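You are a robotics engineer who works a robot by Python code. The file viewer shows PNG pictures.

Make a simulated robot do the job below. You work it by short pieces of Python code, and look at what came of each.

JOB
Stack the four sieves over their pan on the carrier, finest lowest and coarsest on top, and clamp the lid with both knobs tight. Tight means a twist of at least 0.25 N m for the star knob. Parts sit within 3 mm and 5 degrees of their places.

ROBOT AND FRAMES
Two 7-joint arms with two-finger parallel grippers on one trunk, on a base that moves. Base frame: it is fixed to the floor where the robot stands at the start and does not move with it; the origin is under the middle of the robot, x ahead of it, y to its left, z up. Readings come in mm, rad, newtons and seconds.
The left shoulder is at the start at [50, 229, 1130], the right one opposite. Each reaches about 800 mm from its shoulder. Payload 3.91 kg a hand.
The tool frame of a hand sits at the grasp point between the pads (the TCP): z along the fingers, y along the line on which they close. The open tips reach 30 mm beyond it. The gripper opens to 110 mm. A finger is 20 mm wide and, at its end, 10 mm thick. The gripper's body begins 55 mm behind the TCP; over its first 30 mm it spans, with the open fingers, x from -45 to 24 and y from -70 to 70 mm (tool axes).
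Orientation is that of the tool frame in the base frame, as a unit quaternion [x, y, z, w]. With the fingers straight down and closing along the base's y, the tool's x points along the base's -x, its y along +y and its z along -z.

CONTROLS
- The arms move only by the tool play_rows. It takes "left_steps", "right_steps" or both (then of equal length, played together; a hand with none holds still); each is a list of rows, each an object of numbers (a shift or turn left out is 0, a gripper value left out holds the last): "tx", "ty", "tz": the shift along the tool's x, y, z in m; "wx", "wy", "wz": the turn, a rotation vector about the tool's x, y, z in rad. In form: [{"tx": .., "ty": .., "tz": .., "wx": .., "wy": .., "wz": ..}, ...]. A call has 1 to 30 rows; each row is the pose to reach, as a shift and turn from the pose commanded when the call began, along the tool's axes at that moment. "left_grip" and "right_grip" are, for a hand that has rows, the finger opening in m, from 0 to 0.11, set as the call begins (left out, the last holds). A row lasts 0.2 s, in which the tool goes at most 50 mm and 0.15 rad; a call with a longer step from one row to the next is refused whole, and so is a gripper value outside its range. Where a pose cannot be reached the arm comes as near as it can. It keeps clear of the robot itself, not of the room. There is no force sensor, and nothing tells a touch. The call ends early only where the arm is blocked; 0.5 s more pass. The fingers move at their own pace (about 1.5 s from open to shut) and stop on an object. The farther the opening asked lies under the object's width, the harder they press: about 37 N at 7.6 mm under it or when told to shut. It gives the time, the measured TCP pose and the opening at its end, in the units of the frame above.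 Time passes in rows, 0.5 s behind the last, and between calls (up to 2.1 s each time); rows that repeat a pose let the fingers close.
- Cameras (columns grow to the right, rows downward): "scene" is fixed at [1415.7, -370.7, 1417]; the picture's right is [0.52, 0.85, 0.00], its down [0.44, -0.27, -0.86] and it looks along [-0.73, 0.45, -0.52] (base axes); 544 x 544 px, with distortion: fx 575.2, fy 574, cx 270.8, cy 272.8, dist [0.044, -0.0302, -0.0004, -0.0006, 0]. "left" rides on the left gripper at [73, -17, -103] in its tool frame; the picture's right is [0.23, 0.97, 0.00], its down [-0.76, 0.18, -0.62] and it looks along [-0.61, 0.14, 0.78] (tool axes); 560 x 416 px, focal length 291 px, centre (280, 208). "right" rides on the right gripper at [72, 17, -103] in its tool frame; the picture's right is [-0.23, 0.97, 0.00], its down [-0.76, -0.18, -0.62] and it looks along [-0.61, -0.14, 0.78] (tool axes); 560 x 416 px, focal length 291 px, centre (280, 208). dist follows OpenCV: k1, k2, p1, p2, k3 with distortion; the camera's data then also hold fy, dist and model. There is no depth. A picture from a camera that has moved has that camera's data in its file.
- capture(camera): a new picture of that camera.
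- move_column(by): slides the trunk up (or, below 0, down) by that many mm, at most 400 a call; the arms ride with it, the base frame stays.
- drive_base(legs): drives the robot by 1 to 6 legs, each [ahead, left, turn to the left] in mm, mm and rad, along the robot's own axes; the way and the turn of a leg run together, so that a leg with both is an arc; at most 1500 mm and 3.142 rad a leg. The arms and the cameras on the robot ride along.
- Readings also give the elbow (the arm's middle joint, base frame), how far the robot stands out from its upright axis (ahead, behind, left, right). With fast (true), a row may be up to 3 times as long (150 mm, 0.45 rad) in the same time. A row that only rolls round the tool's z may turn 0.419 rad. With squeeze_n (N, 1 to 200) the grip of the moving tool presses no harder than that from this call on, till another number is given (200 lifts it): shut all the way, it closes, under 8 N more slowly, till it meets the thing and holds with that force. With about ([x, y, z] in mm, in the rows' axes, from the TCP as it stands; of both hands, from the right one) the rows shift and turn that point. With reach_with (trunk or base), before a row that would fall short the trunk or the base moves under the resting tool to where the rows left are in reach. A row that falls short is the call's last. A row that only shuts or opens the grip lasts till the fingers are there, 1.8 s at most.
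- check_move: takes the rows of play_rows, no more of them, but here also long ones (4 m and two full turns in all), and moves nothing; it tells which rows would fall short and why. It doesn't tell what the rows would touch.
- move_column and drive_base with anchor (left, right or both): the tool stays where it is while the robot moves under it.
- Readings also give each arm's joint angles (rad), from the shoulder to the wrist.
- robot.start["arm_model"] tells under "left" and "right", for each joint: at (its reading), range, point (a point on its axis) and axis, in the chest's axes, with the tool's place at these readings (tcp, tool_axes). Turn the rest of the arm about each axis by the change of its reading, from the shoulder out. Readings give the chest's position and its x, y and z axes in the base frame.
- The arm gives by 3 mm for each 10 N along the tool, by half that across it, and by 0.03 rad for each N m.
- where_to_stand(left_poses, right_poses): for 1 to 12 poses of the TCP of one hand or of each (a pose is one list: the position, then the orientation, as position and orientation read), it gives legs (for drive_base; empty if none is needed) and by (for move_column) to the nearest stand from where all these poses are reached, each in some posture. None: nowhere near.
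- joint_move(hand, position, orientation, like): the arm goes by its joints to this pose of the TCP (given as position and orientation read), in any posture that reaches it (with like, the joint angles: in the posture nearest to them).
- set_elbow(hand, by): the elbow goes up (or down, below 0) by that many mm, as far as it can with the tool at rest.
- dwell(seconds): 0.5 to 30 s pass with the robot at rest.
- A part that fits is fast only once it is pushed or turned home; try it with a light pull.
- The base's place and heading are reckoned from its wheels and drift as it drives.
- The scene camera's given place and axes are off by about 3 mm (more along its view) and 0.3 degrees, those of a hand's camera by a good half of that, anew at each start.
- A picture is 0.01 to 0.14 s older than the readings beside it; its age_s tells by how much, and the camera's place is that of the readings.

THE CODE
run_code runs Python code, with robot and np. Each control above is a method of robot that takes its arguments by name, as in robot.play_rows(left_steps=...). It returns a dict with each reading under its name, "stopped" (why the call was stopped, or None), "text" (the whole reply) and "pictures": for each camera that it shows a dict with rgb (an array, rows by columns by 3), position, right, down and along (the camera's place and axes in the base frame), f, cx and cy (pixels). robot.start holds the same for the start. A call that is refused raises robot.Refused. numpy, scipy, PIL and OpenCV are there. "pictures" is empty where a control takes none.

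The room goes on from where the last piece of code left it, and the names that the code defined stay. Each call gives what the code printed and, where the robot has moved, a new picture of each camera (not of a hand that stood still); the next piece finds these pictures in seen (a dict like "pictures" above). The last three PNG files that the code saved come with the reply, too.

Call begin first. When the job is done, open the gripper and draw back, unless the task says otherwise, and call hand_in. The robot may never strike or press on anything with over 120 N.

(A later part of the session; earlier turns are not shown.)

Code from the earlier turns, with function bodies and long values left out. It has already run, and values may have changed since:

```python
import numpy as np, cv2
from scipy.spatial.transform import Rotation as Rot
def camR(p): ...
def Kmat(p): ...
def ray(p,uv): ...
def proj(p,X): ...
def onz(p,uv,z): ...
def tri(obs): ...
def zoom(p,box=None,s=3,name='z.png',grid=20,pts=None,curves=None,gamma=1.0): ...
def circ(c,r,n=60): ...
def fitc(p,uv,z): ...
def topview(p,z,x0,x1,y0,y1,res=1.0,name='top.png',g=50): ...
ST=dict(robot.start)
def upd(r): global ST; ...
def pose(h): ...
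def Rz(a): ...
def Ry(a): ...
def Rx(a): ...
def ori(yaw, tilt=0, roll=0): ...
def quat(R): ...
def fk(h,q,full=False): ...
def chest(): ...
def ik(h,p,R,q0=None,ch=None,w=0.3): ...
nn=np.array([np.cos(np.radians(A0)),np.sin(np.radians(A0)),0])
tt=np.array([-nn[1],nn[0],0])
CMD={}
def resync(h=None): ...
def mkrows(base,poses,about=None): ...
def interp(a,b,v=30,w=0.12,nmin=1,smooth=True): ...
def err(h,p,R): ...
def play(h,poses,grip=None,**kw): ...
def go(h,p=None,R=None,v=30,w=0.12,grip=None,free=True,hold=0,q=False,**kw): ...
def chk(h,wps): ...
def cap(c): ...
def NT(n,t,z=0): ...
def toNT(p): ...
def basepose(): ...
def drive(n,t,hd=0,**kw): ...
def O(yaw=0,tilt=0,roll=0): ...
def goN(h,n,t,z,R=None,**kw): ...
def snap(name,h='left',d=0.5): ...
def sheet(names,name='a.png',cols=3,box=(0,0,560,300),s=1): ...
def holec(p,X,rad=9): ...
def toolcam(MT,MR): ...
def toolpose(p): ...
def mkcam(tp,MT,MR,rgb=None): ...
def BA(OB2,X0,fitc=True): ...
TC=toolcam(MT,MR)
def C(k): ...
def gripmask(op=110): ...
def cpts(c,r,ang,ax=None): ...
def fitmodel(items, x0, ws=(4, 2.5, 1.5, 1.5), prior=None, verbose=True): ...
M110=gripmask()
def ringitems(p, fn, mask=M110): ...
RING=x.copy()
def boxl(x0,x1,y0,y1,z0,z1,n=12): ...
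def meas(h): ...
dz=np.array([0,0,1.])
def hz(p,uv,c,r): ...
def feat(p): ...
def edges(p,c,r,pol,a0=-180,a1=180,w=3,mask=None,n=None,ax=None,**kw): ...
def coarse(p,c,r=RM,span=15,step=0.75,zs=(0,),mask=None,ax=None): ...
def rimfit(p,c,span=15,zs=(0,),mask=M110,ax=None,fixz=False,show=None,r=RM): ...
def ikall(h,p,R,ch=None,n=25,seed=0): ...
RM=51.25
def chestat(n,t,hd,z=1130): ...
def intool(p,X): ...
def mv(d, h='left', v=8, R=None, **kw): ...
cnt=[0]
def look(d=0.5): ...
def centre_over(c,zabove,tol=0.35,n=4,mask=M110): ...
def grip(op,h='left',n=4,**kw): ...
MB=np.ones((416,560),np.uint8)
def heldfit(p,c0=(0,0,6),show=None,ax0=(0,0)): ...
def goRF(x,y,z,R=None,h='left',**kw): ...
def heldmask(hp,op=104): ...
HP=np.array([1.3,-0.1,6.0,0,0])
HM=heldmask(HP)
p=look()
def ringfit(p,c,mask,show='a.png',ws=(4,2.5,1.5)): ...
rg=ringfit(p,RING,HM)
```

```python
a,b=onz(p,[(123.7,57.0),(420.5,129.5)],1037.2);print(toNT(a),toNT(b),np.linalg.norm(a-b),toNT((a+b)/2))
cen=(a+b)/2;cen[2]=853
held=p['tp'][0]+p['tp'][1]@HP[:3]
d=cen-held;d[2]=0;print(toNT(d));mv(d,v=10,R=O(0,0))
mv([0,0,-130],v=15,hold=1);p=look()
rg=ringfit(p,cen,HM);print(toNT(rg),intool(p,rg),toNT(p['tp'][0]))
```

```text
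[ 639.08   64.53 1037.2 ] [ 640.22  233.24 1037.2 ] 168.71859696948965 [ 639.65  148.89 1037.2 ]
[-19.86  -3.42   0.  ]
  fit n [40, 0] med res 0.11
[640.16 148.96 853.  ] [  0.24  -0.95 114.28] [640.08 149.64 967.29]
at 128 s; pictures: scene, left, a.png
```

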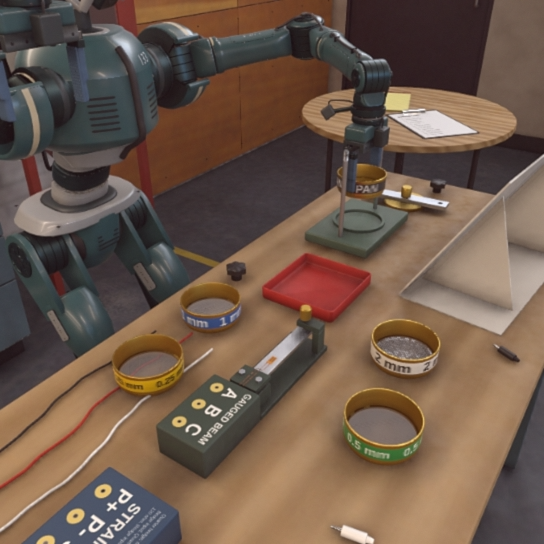

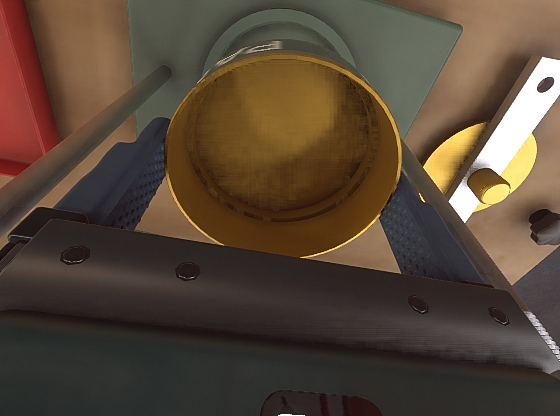

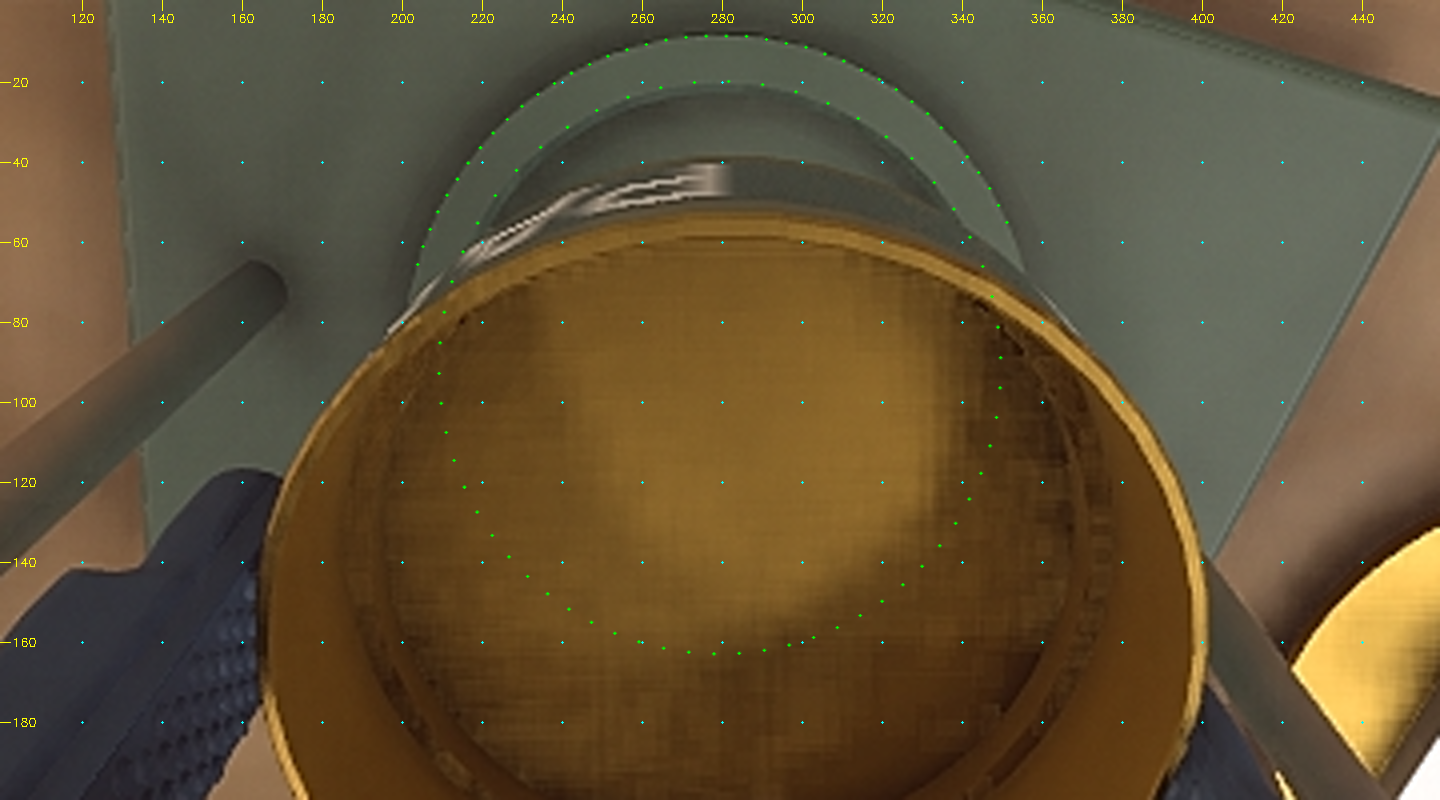

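```python
def offs(p,target,hp=None):
    hp=HP if hp is None else hp;ax=Rot.from_rotvec(np.radians([hp[3],hp[4],0])).as_matrix()
    return target-(p['tp'][0]+p['tp'][1]@(hp[:3]+ax[:,2]*39.5))
d=offs(p,rg);mv([d[0],d[1],-62],v=10,hold=1)
for i in range(3):
    p=look();rg=ringfit(p,rg,HM);d=offs(p,rg);print('ring',toNT(rg),'offset of ring top from pan bottom',toNT(d))
    if np.hypot(*d[:2])<0.35: break
    mv([d[0],d[1],0],hold=1)
print(ST['left_elbow'],toNT(ST['left_elbow']))
```

```text
fit n [26, 0] med res 0.16
ring [640.49 149.21 853.  ] offset of ring top from pan bottom [-1.69 -0.41 -7.5 ]
  fit n [19, 0] med res 0.08
ring [639.64 149.1  853.  ] offset of ring top from pan bottom [-0.11  0.52 -7.81]
  fit n [20, 0] med res 0.09
ring [640.09 148.92 853.  ] offset of ring top from pan bottom [-0.1   0.48 -7.32]
[231.8, 451.1, 1164.3] [ 397.45  315.05 1164.3 ]
at 134 s; pictures: scene, left, a.png
```

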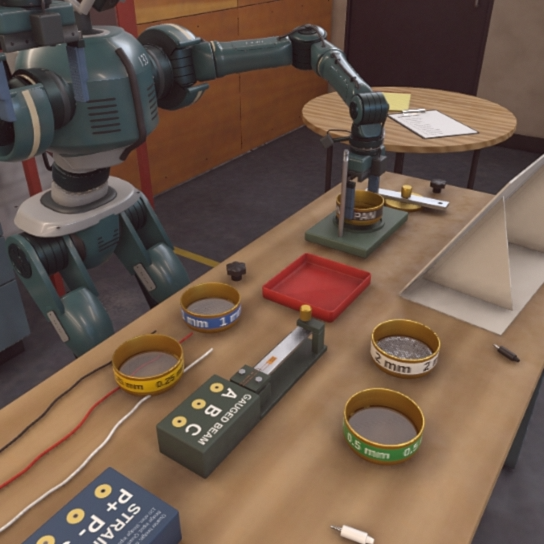

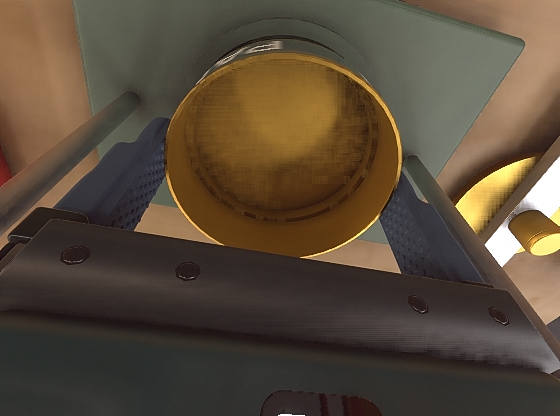

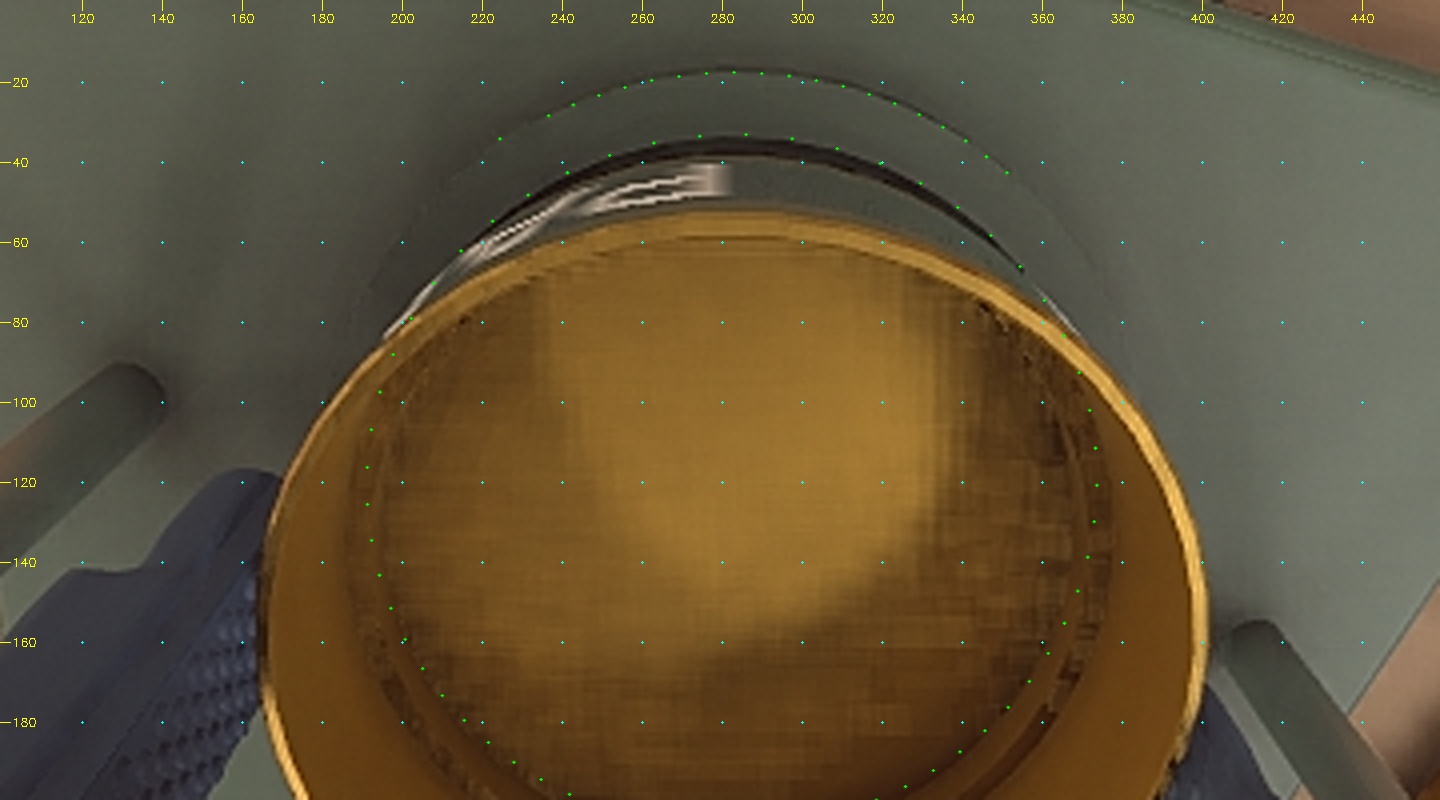

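```python
def rep(p): print('  cmd',toNT(CMD['left'][0]),'meas',toNT(p['tp'][0]),'rot err',np.degrees(Rot.from_matrix(p['tp'][1]@CMD['left'][1].T).as_rotvec()),'open',ST['left_opening'])
rep(p)
for s in(6,6,2.5,1.5):
    mv([0,0,-s],v=3,hold=1);p=look();rep(p);rg=ringfit(p,rg,HM);print('  off',toNT(offs(p,rg)),'held',heldfit(p))
```

```text
cmd [639.49 148.49 908.  ] meas [641.43 148.49 905.82] rot err [ 0.08 -0.05 -0.21] open 103.7
  cmd [639.49 148.49 902.  ] meas [641.21 148.47 899.88] rot err [ 0.09 -0.05 -0.23] open 103.7
  fit n [21, 0] med res 0.14
  fit n [82] med res 0.10
  off [ 0.28  0.45 -1.37] held [ 1.26 -0.05  6.02  0.05 -0.36]
  cmd [639.49 148.49 896.  ] meas [640.1  149.31 894.87] rot err [ 0.21 -0.14 -0.24] open 103.7
  fit n [20, 0] med res 0.06
  fit n [81] med res 0.07
  off [0.56 0.51 3.63] held [ 1.29 -0.09  5.97 -0.01 -0.29]
  cmd [639.49 148.49 893.5 ] meas [641.34 148.74 892.93] rot err [-0.01 -0.04 -0.27] open 103.7
  fit n [21, 0] med res 0.13
  fit n [83] med res 0.11
  off [0.53 0.52 5.57] held [ 1.23 -0.05  6.01  0.04 -0.25]
  cmd [639.49 148.49 892.  ] meas [641.37 148.72 892.88] rot err [-0.03 -0.05 -0.32] open 103.7
  fit n [20, 0] med res 0.12
  fit n [85] med res 0.10
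  off [0.49 0.5  5.62] held [ 1.26 -0.07  5.94  0.03 -0.07]
at 138 s; pictures: scene, left, a.png
```

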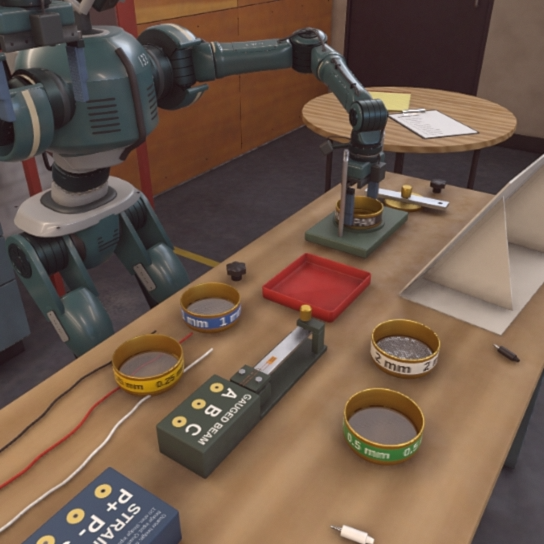

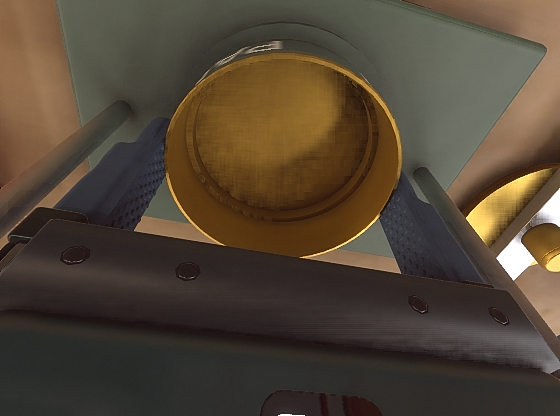

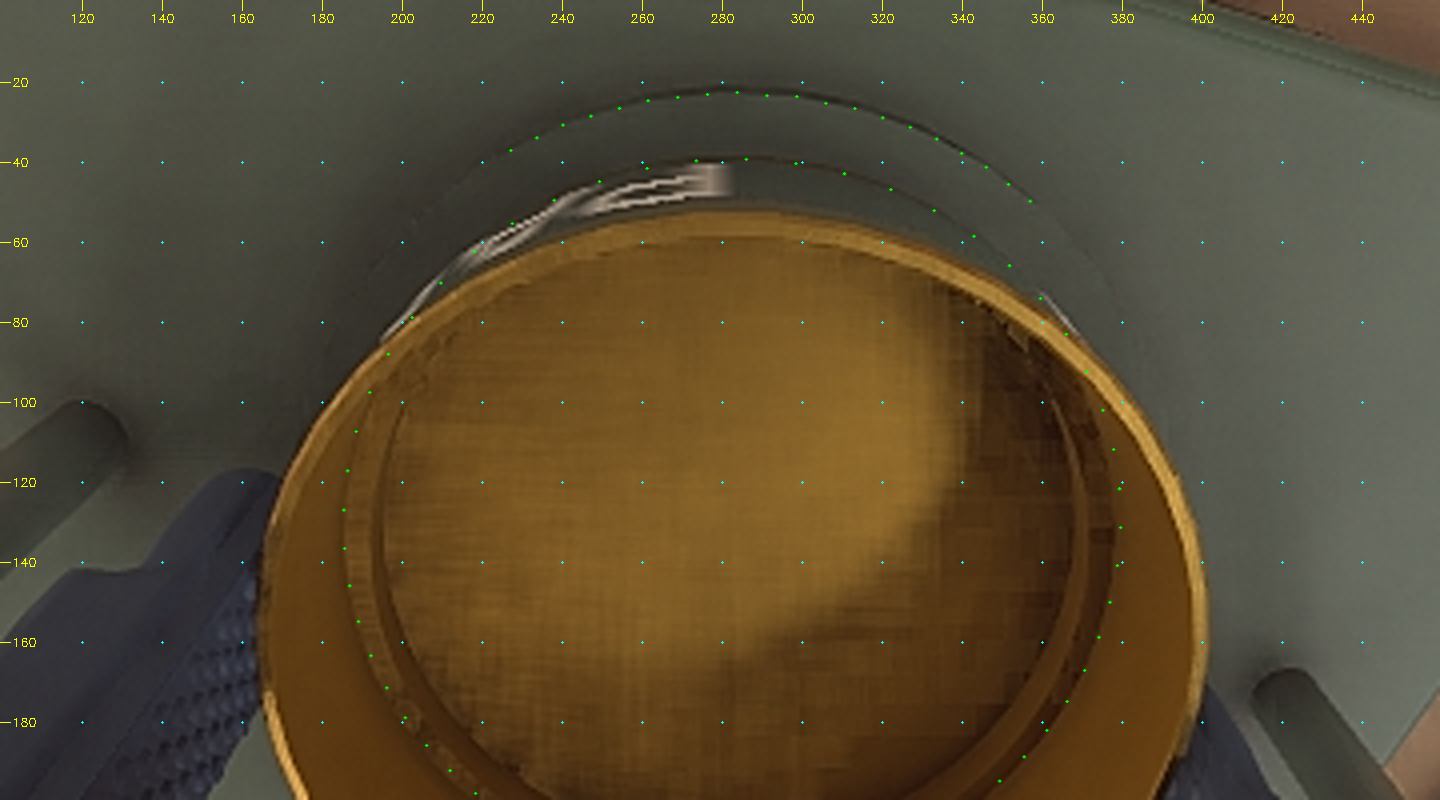

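```python
grip(110,n=4);mv([0,0,45],v=8,hold=1);p=look()
def tiltfit(p,c,mask=M110,show=None):
    c=rimfit(p,c,span=4,zs=(-2,0,2),r=RM,mask=mask)
    fn=lambda x:(x[:3],RM,Rot.from_rotvec(np.radians(nn*x[3]+tt*x[4])).as_matrix())
    x,E=fitmodel([(p,fn,dict(pol='r',mask=mask))],[*c,0,0],ws=(2,1.5))
    print('  rim',toNT(c),'tilt about n,t',x[3:]);return c
c=tiltfit(p,np.r_[rg[:2],887])
mv(-nn*70+dz*20,v=15,hold=1);p=look();c=tiltfit(p,c)
x,E=fitmodel([(p,lambda y:(np.r_[y,853.0],RING[3]),dict(pol=-1,a0=-60,a1=60,mask=M110))],rg[:2]);print(toNT(x))
zoom(p,(140,60,420,260),5,'a.png',curves=[E[0][:,1:3]]);
```

```text
opening 110.1
  fit n [120] med res 0.08
  fit n [120] med res 0.06
  rim [639.09 148.99 886.98] tilt about n,t [0.09 0.15]
  fit n [87] med res 0.07
  fit n [87] med res 0.06
  rim [639.08 148.85 886.14] tilt about n,t [ 0.11 -0.04]
  fit n [36] med res 0.08
[639.38 149.44   0.  ]
at 144 s; pictures: scene, left, a.png
```

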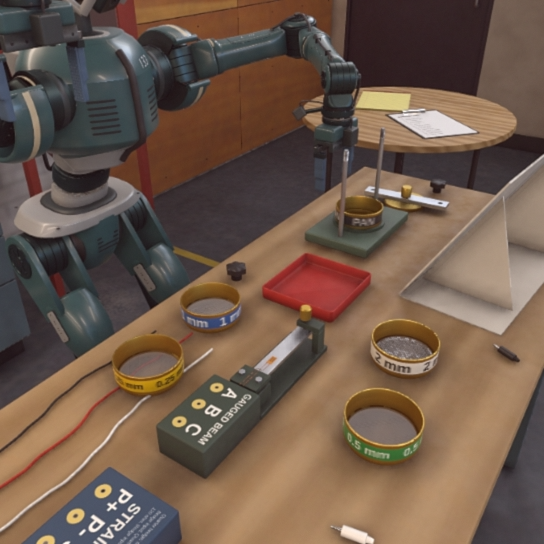

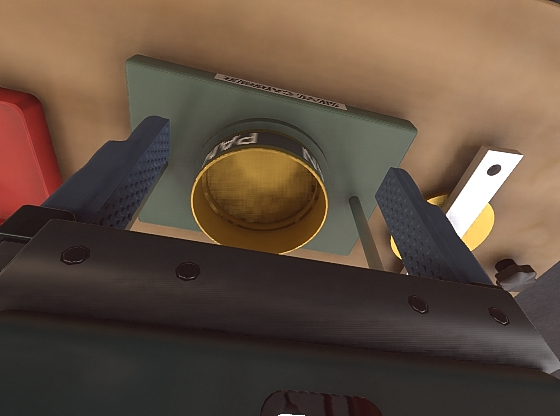

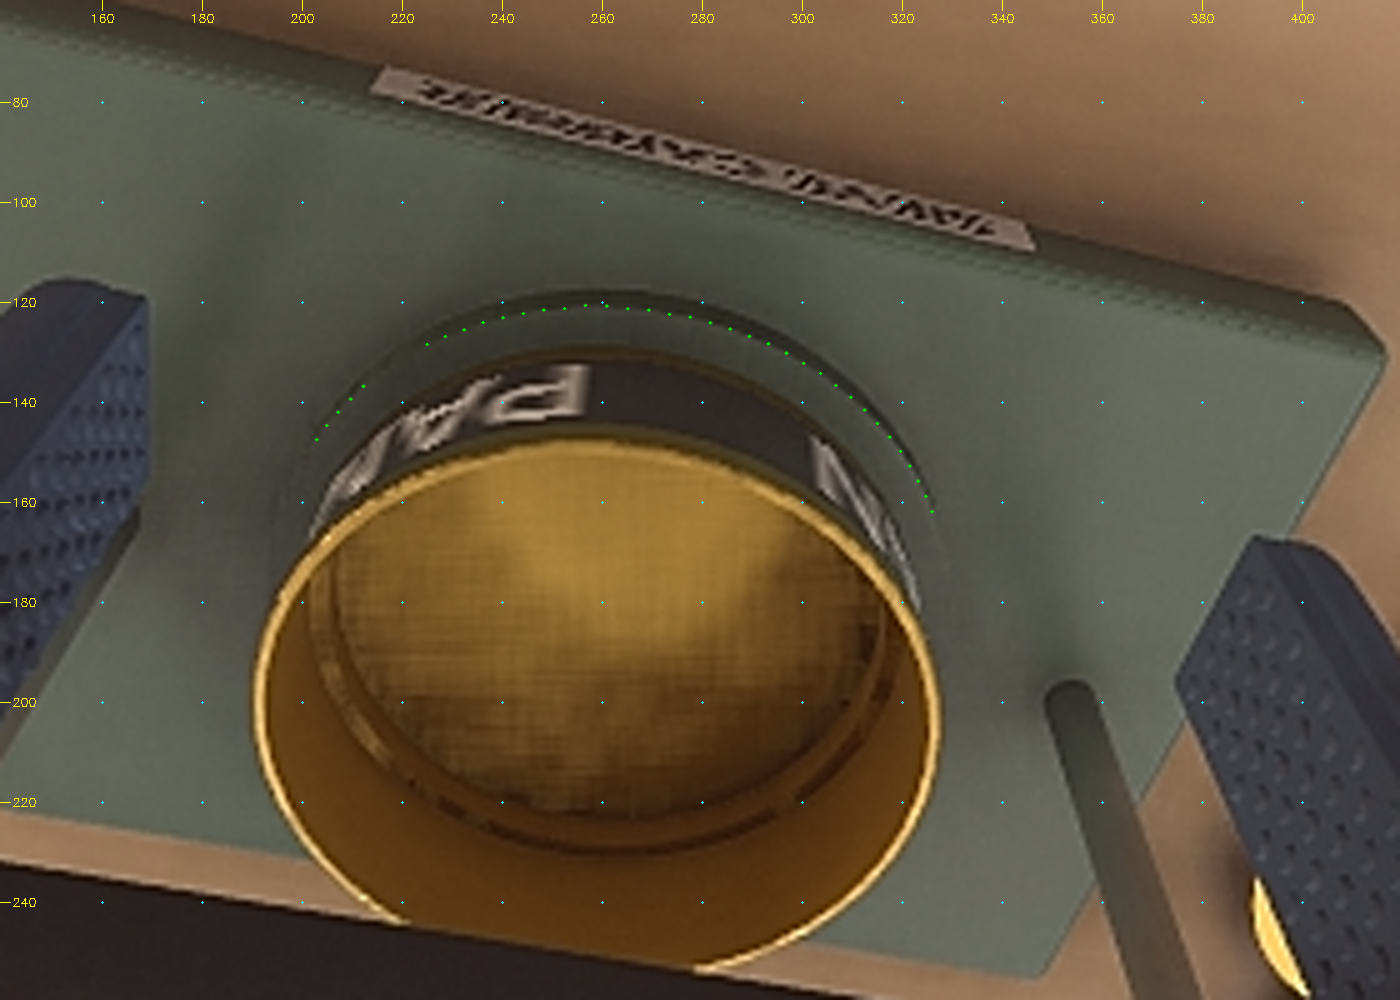

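```python
STK=[c.copy()];STK[0][2]=886.6
goN('left',530,110,1000,O(0,0))
drive(120,-640,0)
def approach(n,t,yaw=0):
    goN('left',n-20,t,940,O(yaw,0));p=look()
    y=rimfit(p,NT(n,t,861.4),span=20,r=RM,show='a.png');print(toNT(y))
    d=y+dz*42-p['tp'][0];mv(d,R=O(yaw,0),hold=1)
    y=centre_over(y,42)
    mv([0,0,-36],v=6,hold=1);p=look();h=heldfit(p,show='a.png');print('in hand',h);return h
h=approach(595.6,-456.6)
```

```text
left NT [ 527.9   109.06 1000.8 ] err [-2.1  -0.94  0.8 ] [ 0.16 -0.2   0.31] open 110.1 q [ 1.98  1.   -1.87  2.02  1.78 -1.52  1.  ]
base (array([ 115.49, -628.  ]), np.float64(0.2944809701384834)) chest z 1132.5 out [451.0, 295.0, 546.0, 565.0]
left NT [ 577.21 -456.41  938.7 ] err [ 1.61  0.19 -1.3 ] [0.09 0.14 0.09] open 110.1 q [ 1.8   0.7  -1.88  1.78  1.71 -1.38  1.04]
  fit n [118] med res 0.09
[ 592.88 -457.37  860.49]
  fit n [117] med res 0.12
rim [ 591.82 -457.2   862.01] in tool [-0.84 -0.3  41.78] move [ 0.79 -0.2   0.21]
  fit n [116] med res 0.08
rim [ 592.27 -457.57  861.81] in tool [ 0.66 -0.01 41.69] move [-0.76  0.08  0.32]
  fit n [115] med res 0.11
rim [ 592.96 -457.36  861.54] in tool [ 0.58 -0.03 42.8 ] move [-0.62  0.05 -0.8 ]
  fit n [114] med res 0.12
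rim [ 593.38 -456.84  861.45] in tool [-0.77 -0.38 41.75] move [ 0.69 -0.34  0.25]
  fit n [79] med res 0.13
in hand [ 0.07 -0.47  5.75  0.15 -0.21]
at 161 s; pictures: scene, right, left, a.png
```

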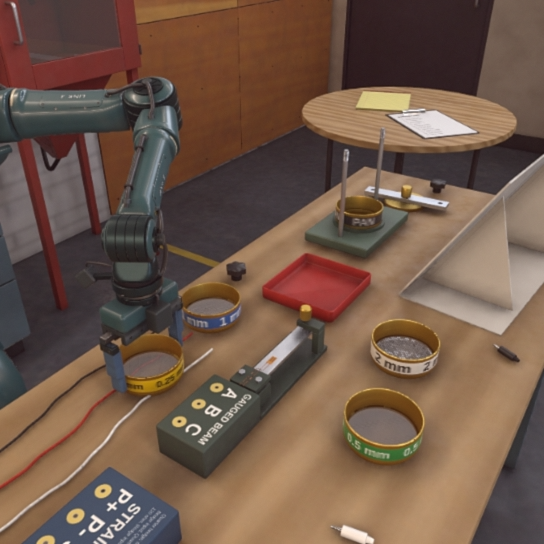

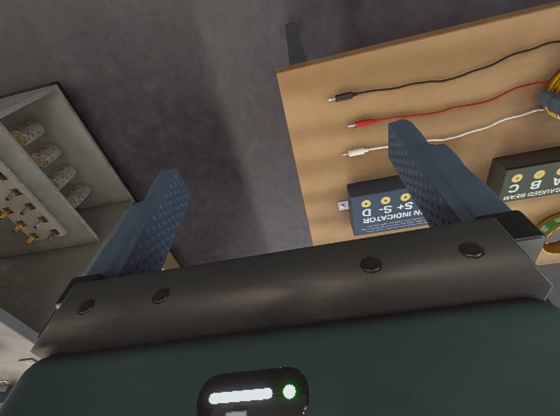

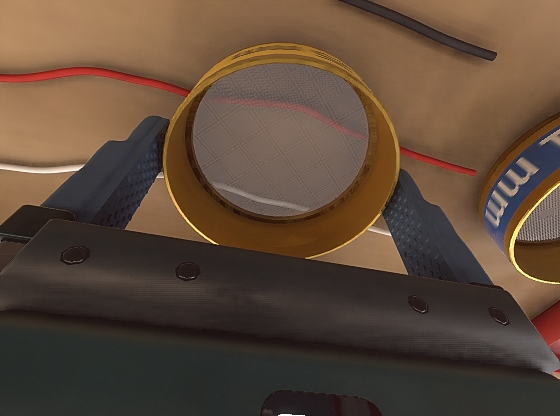

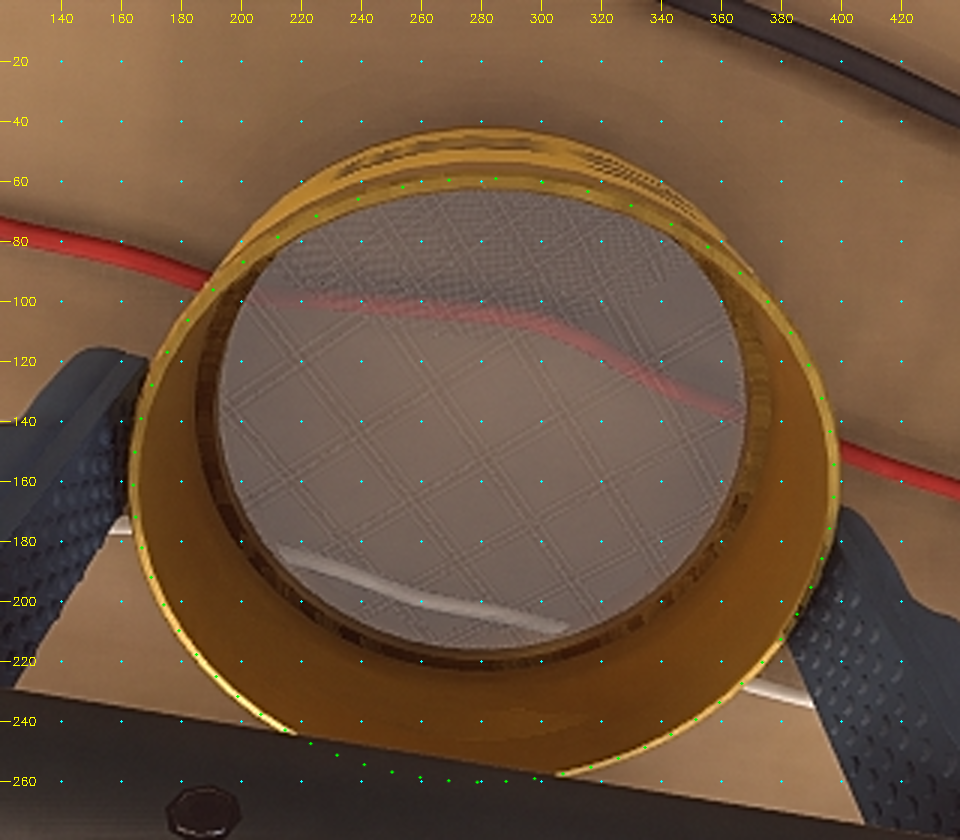

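```python
grip(98,n=5);p=look();h0=heldfit(p);print(h0)
mv([0,0,12],v=3);p=look();print(heldfit(p))
mv([0,0,35],v=6);p=look();h1=heldfit(p,show='a.png');print(h1)
```

```text
opening 103.8
  fit n [76] med res 0.16
[ 0.09 -0.05  5.89  0.12 -0.25]
  fit n [81] med res 0.22
[-0.46  0.02  5.87  0.17  0.52]
  fit n [80] med res 0.21
[-0.49 -0.13  5.92 -0.03  0.42]
at 168 s; pictures: scene, left, a.png
```

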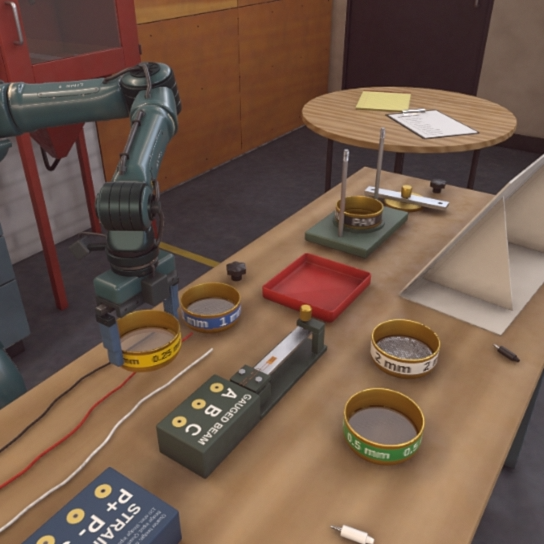

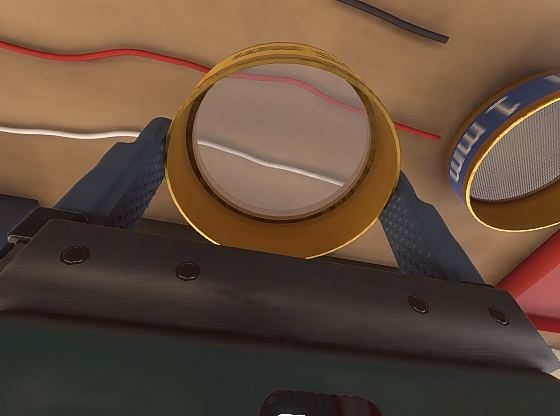

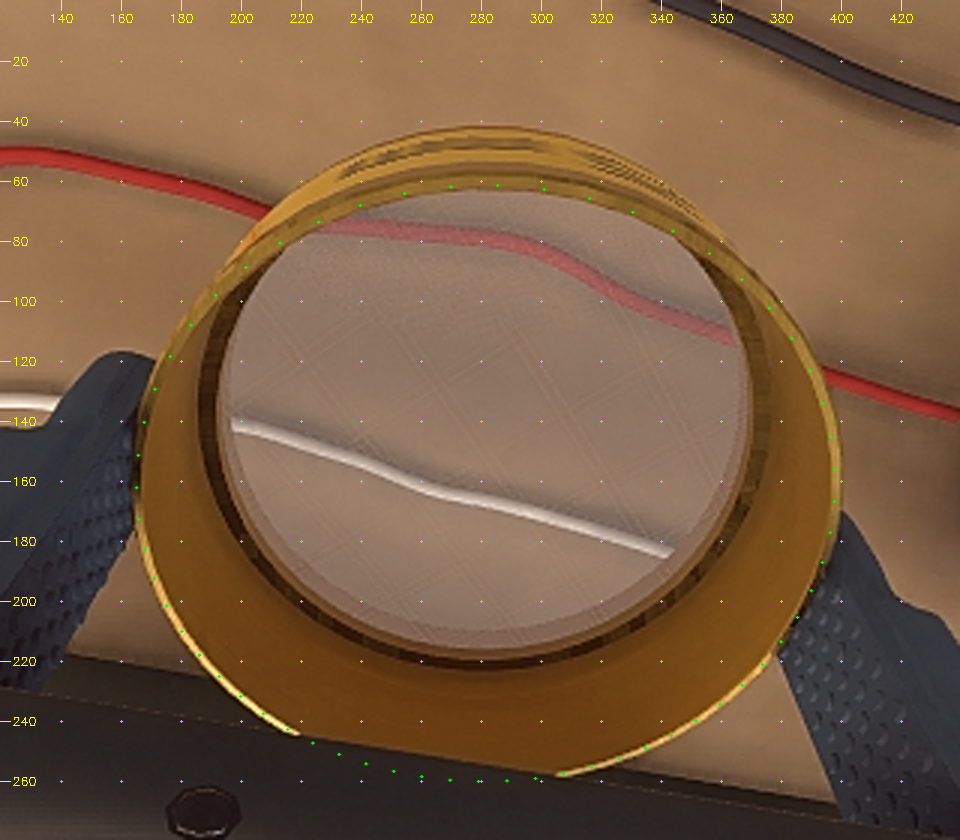

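```python
HP=np.array([0.09,-0.05,5.89,0,0]);HM=heldmask(HP)
def tocarrier(hd=0):
    goRF(420,229,1020,O(hd,0))
    (n,t),h=basepose()
    if n>140: drive(120,t,hd)
    if hd: drive(120,t,0)
    drive(120,-100,0)
    goN('left',550,120,1100,O(0,0));goN('left',640,150,1100,O(0,0))
def lowfit(p,c,span=3,show='a.png'):
    y=rimfit(p,c,span=span,mask=HM,fixz=True,r=RM)
    zoom(p,(100,0,460,160),4,show,curves=[proj(p,circ(y,RM,90))],gamma=0.8);return y
tocarrier();p=look()
lo=lowfit(p,STK[-1],10);print(toNT(lo),toNT(offs(p,lo)))
```

```text
left NT [ 534.61 -396.13 1021.  ] err [0.39 0.9  1.  ] [0.09 0.14 0.09] open 103.8 q [ 1.96  0.94 -1.81  1.96  1.81 -1.56  0.98]
base (array([ 127.19, -114.91]), np.float64(-0.10658948645309607)) chest z 1137.4 out [464.0, 295.0, 534.0, 567.0]
left NT [ 550.67  118.83 1100.8 ] err [ 0.67 -1.17  0.8 ] [ 0.09  0.14 -0.16] open 103.8 q [ 2.07  0.9  -1.71  1.83  1.93 -1.74  0.93]
left NT [ 640.46  152.88 1098.4 ] err [ 0.46  2.88 -1.6 ] [ 0.07 -0.34  0.2 ] open 103.8 q [ 2.    0.77 -1.74  1.42  1.85 -1.74  0.65]
  fit n [47] med res 0.09
[639.87 144.35 886.6 ] [   0.52   -8.12 -166.67]
at 178 s; pictures: scene, right, left, a.png
```

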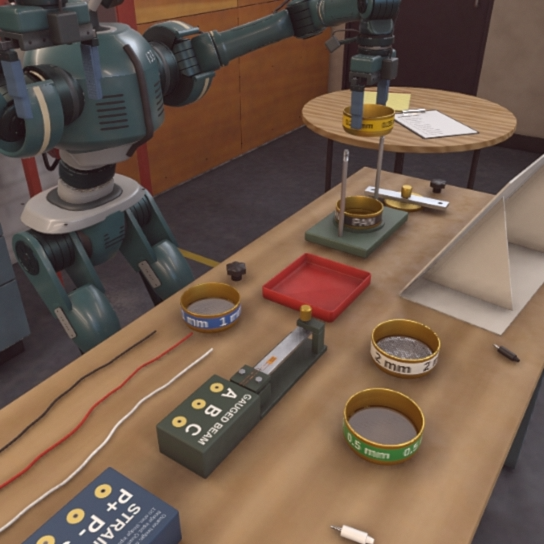

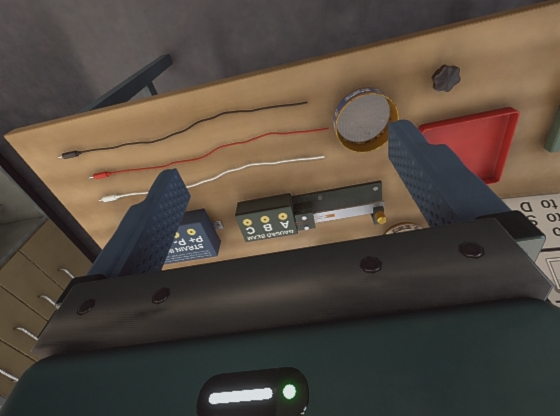

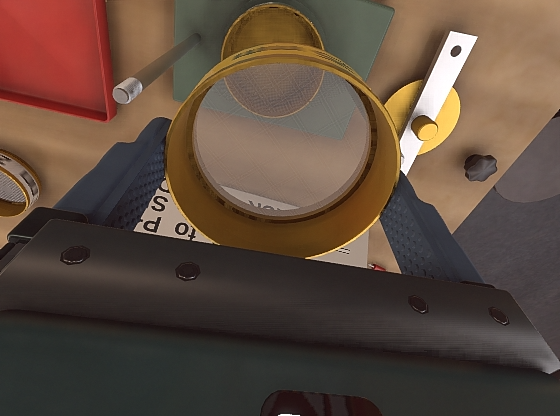

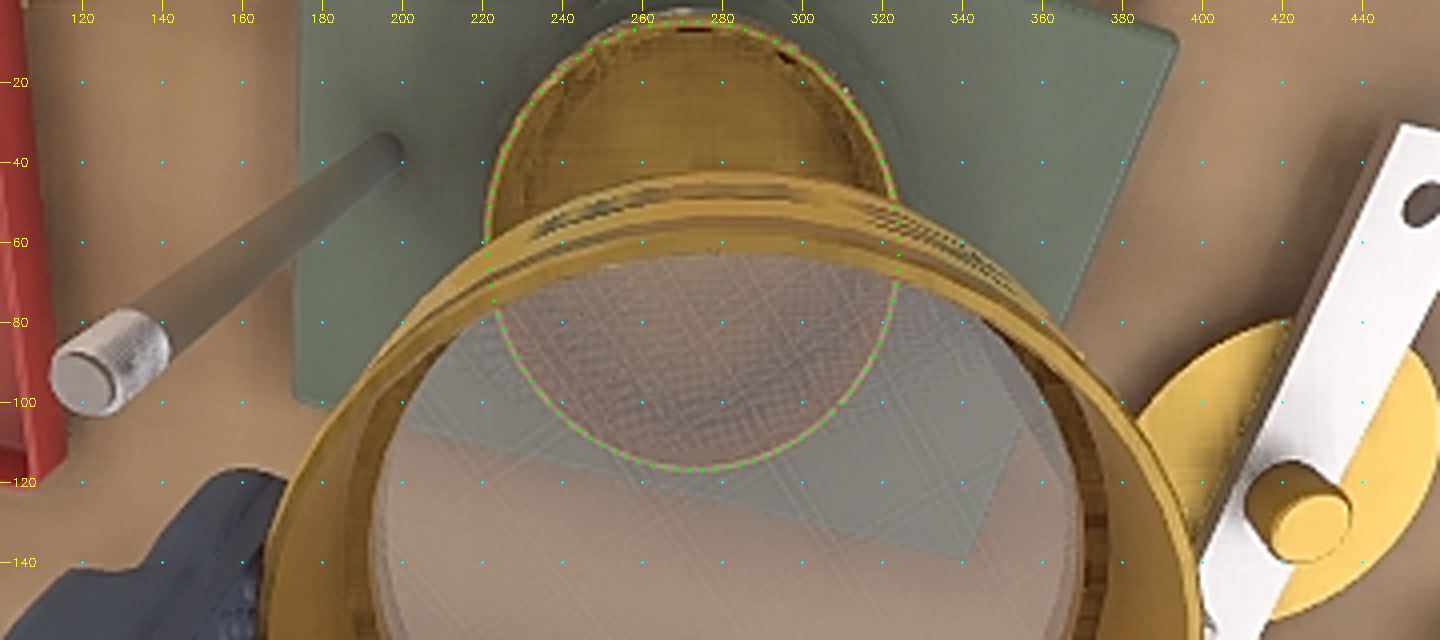

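```python
def seemask(hp):
    a=np.radians(np.arange(0,360,5));m=np.ones((416,560),np.uint8)
    for h,r in((0,50),(32,46.5),(40,46.5)):
        m2=np.zeros_like(m);cv2.fillConvexPoly(m2,np.round(proj(TC,cpts(hp[:3]+dz*h,r,a))).astype(np.int32),1);m*=m2
    return cv2.erode(m,np.ones((7,7)))
def lowfit(p,c,span=3,show='a.png',fixz=False,see=True):
    m=HM|seemask(HP) if see else HM
    y=rimfit(p,c,span=span,mask=m,fixz=fixz,r=RM)
    q=dict(p);zoom(q,(140,0,420,260),4,show,curves=[proj(p,circ(y,RM,90))],gamma=0.8);return y
lo=lowfit(p,lo);d=offs(p,lo);print(toNT(lo),toNT(d))
mv([d[0],d[1],0],R=O(0,0),v=5);mv([0,0,d[2]+45],v=15,hold=1)
p=look();lo=lowfit(p,lo);d=offs(p,lo);print(toNT(lo),toNT(d),toNT(offs(p,lowfit(p,lo,fixz=True,see=False,show='b.png'))))
mv([d[0],d[1],d[2]+12],v=6,hold=1)
p=look();lo=lowfit(p,lo);d=offs(p,lo);print(toNT(lo),toNT(d),toNT(offs(p,lowfit(p,np.r_[lo[:2],886.6],fixz=True,see=False,show='b.png'))))
```

```text
fit n [100] med res 0.07
[639.89 144.31 885.88] [   0.55   -8.16 -167.39]
  fit n [93] med res 0.05
  fit n [29] med res 0.13
[640.64 144.09 886.63] [ -0.49   0.01 -44.94] [ -0.49   0.05 -44.94]
  fit n [15] med res 0.05
Traceback (most recent call last):
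  File "code41", line 9, in lowfit
    y=rimfit(p,c,span=span,mask=m,fixz=fixz,r=RM)
  File "code21", line 38, in rimfit
    x,E=fitmodel([(p,lambda x:(np.r_[x,c[2]],r,ax),dict(pol='r',mask=mask))],c1[:2],ws=(3,2,1.5));x=np.r_[x,c[2]]
        ~~~~~~~~^^^^^^^^^^^^^^^^^^^^^^^^^^^^^^^^^^^^^^^^^^^^^^^^^^^^^^^^^^^^^^^^^^^^^^^^^^^^^^^^^
  File "code17", line 41, in fitmodel
    r=least_squares(f,x,loss='soft_l1' if w>2 else 'cauchy',f_scale=0.4,diff_step=None,x_scale=1.0);x=r.x
  File "code17", line 40, in f
    return np.concatenate(res)
           ~~~~~~~~~~~~~~^^^^^
ValueError: need at least one array to concatenate
at 184 s; pictures: scene, left, b.png, a.png
```

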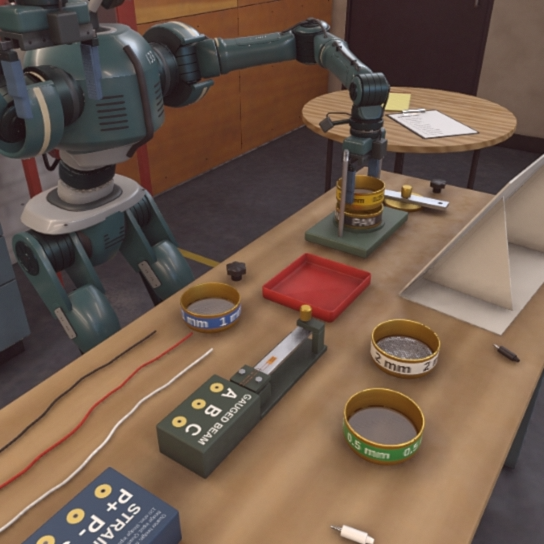

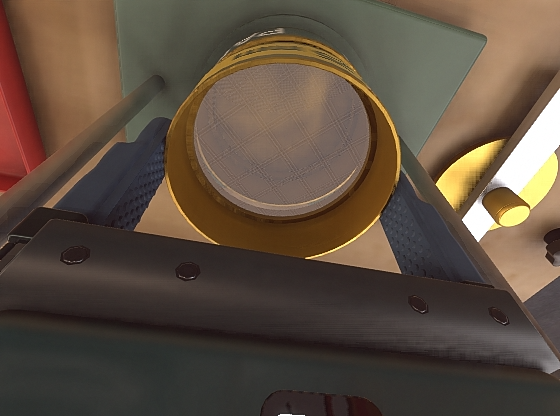

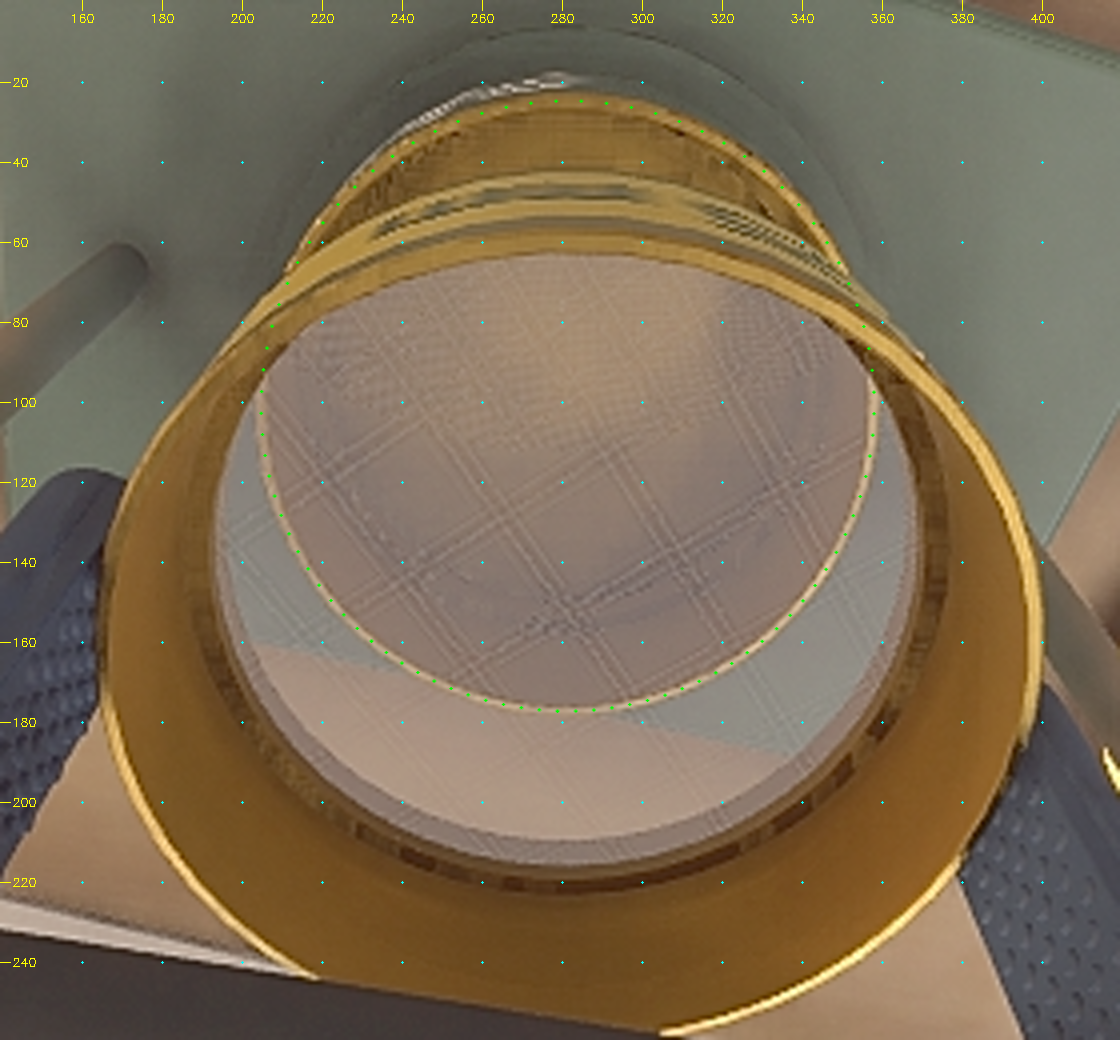

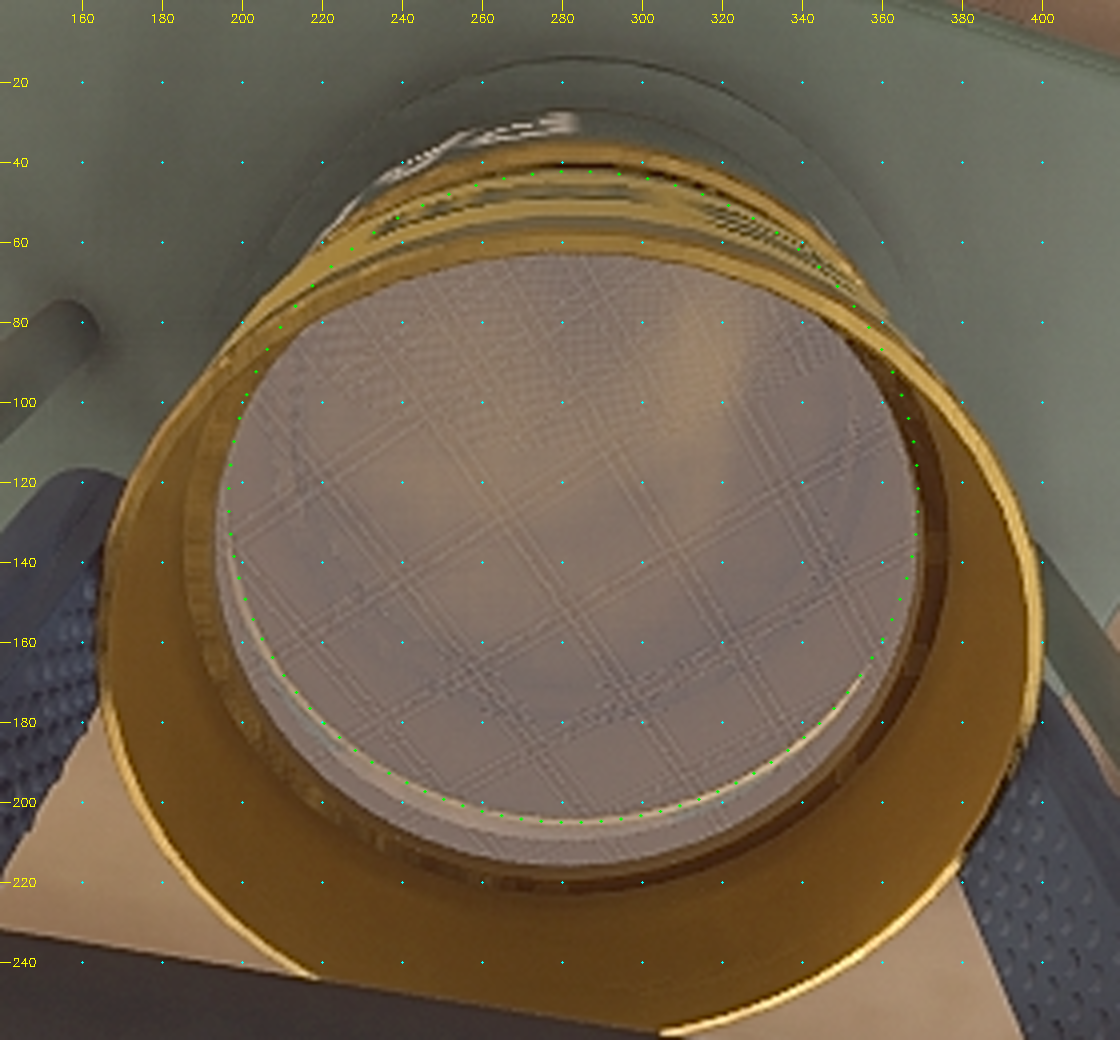

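```python
def arcfit(p,c,show='a.png',near=28,far=50):
    it=[(p,lambda x:(x,RM),dict(pol='r',a0=-near,a1=near,n=30)),(p,lambda x:(x,RM),dict(pol='r',a0=180-far,a1=180+far,n=40))]
    x,E=fitmodel(it,c,ws=(2.5,1.5,1.5),prior=lambda x:(x[2]-c[2])*0.3)
    zoom(p,(170,10,390,230),5,show,curves=[e[:,1:3] for e in E],gamma=0.8);return x
lo=arcfit(p,NT(640.3,144.2,886.6));d=offs(p,lo);print(toNT(lo),toNT(d));rep(p)
rg=ringfit(p,lo,HM,show='b.png');print(toNT(rg),toNT(offs(p,rg)))
p_=C('v%d'%(cnt[0]-1));l_=lowfit(p_,lo,show='b.png');r_=ringfit(p_,lo,HM,show='b.png');print('pan-ring',toNT(l_-r_),toNT(lo-rg))
```

```text
fit n [29, 40] med res 0.09
[640.24 144.19 887.  ] [  0.47   1.26 -11.15]
  cmd [640.06 141.84 944.68] meas [639.56 143.04 943.54] rot err [ 0.09 -0.37  0.29] open 103.8
  fit n [22, 0] med res 0.10
[640.64 144.77 853.  ] [  0.87   1.84 -45.15]
  fit n [93] med res 0.05
  fit n [20, 0] med res 0.12
pan-ring [-0.46 -0.71 33.63] [-0.4  -0.58 34.  ]
at 184 s; pictures: a.png, b.png
```

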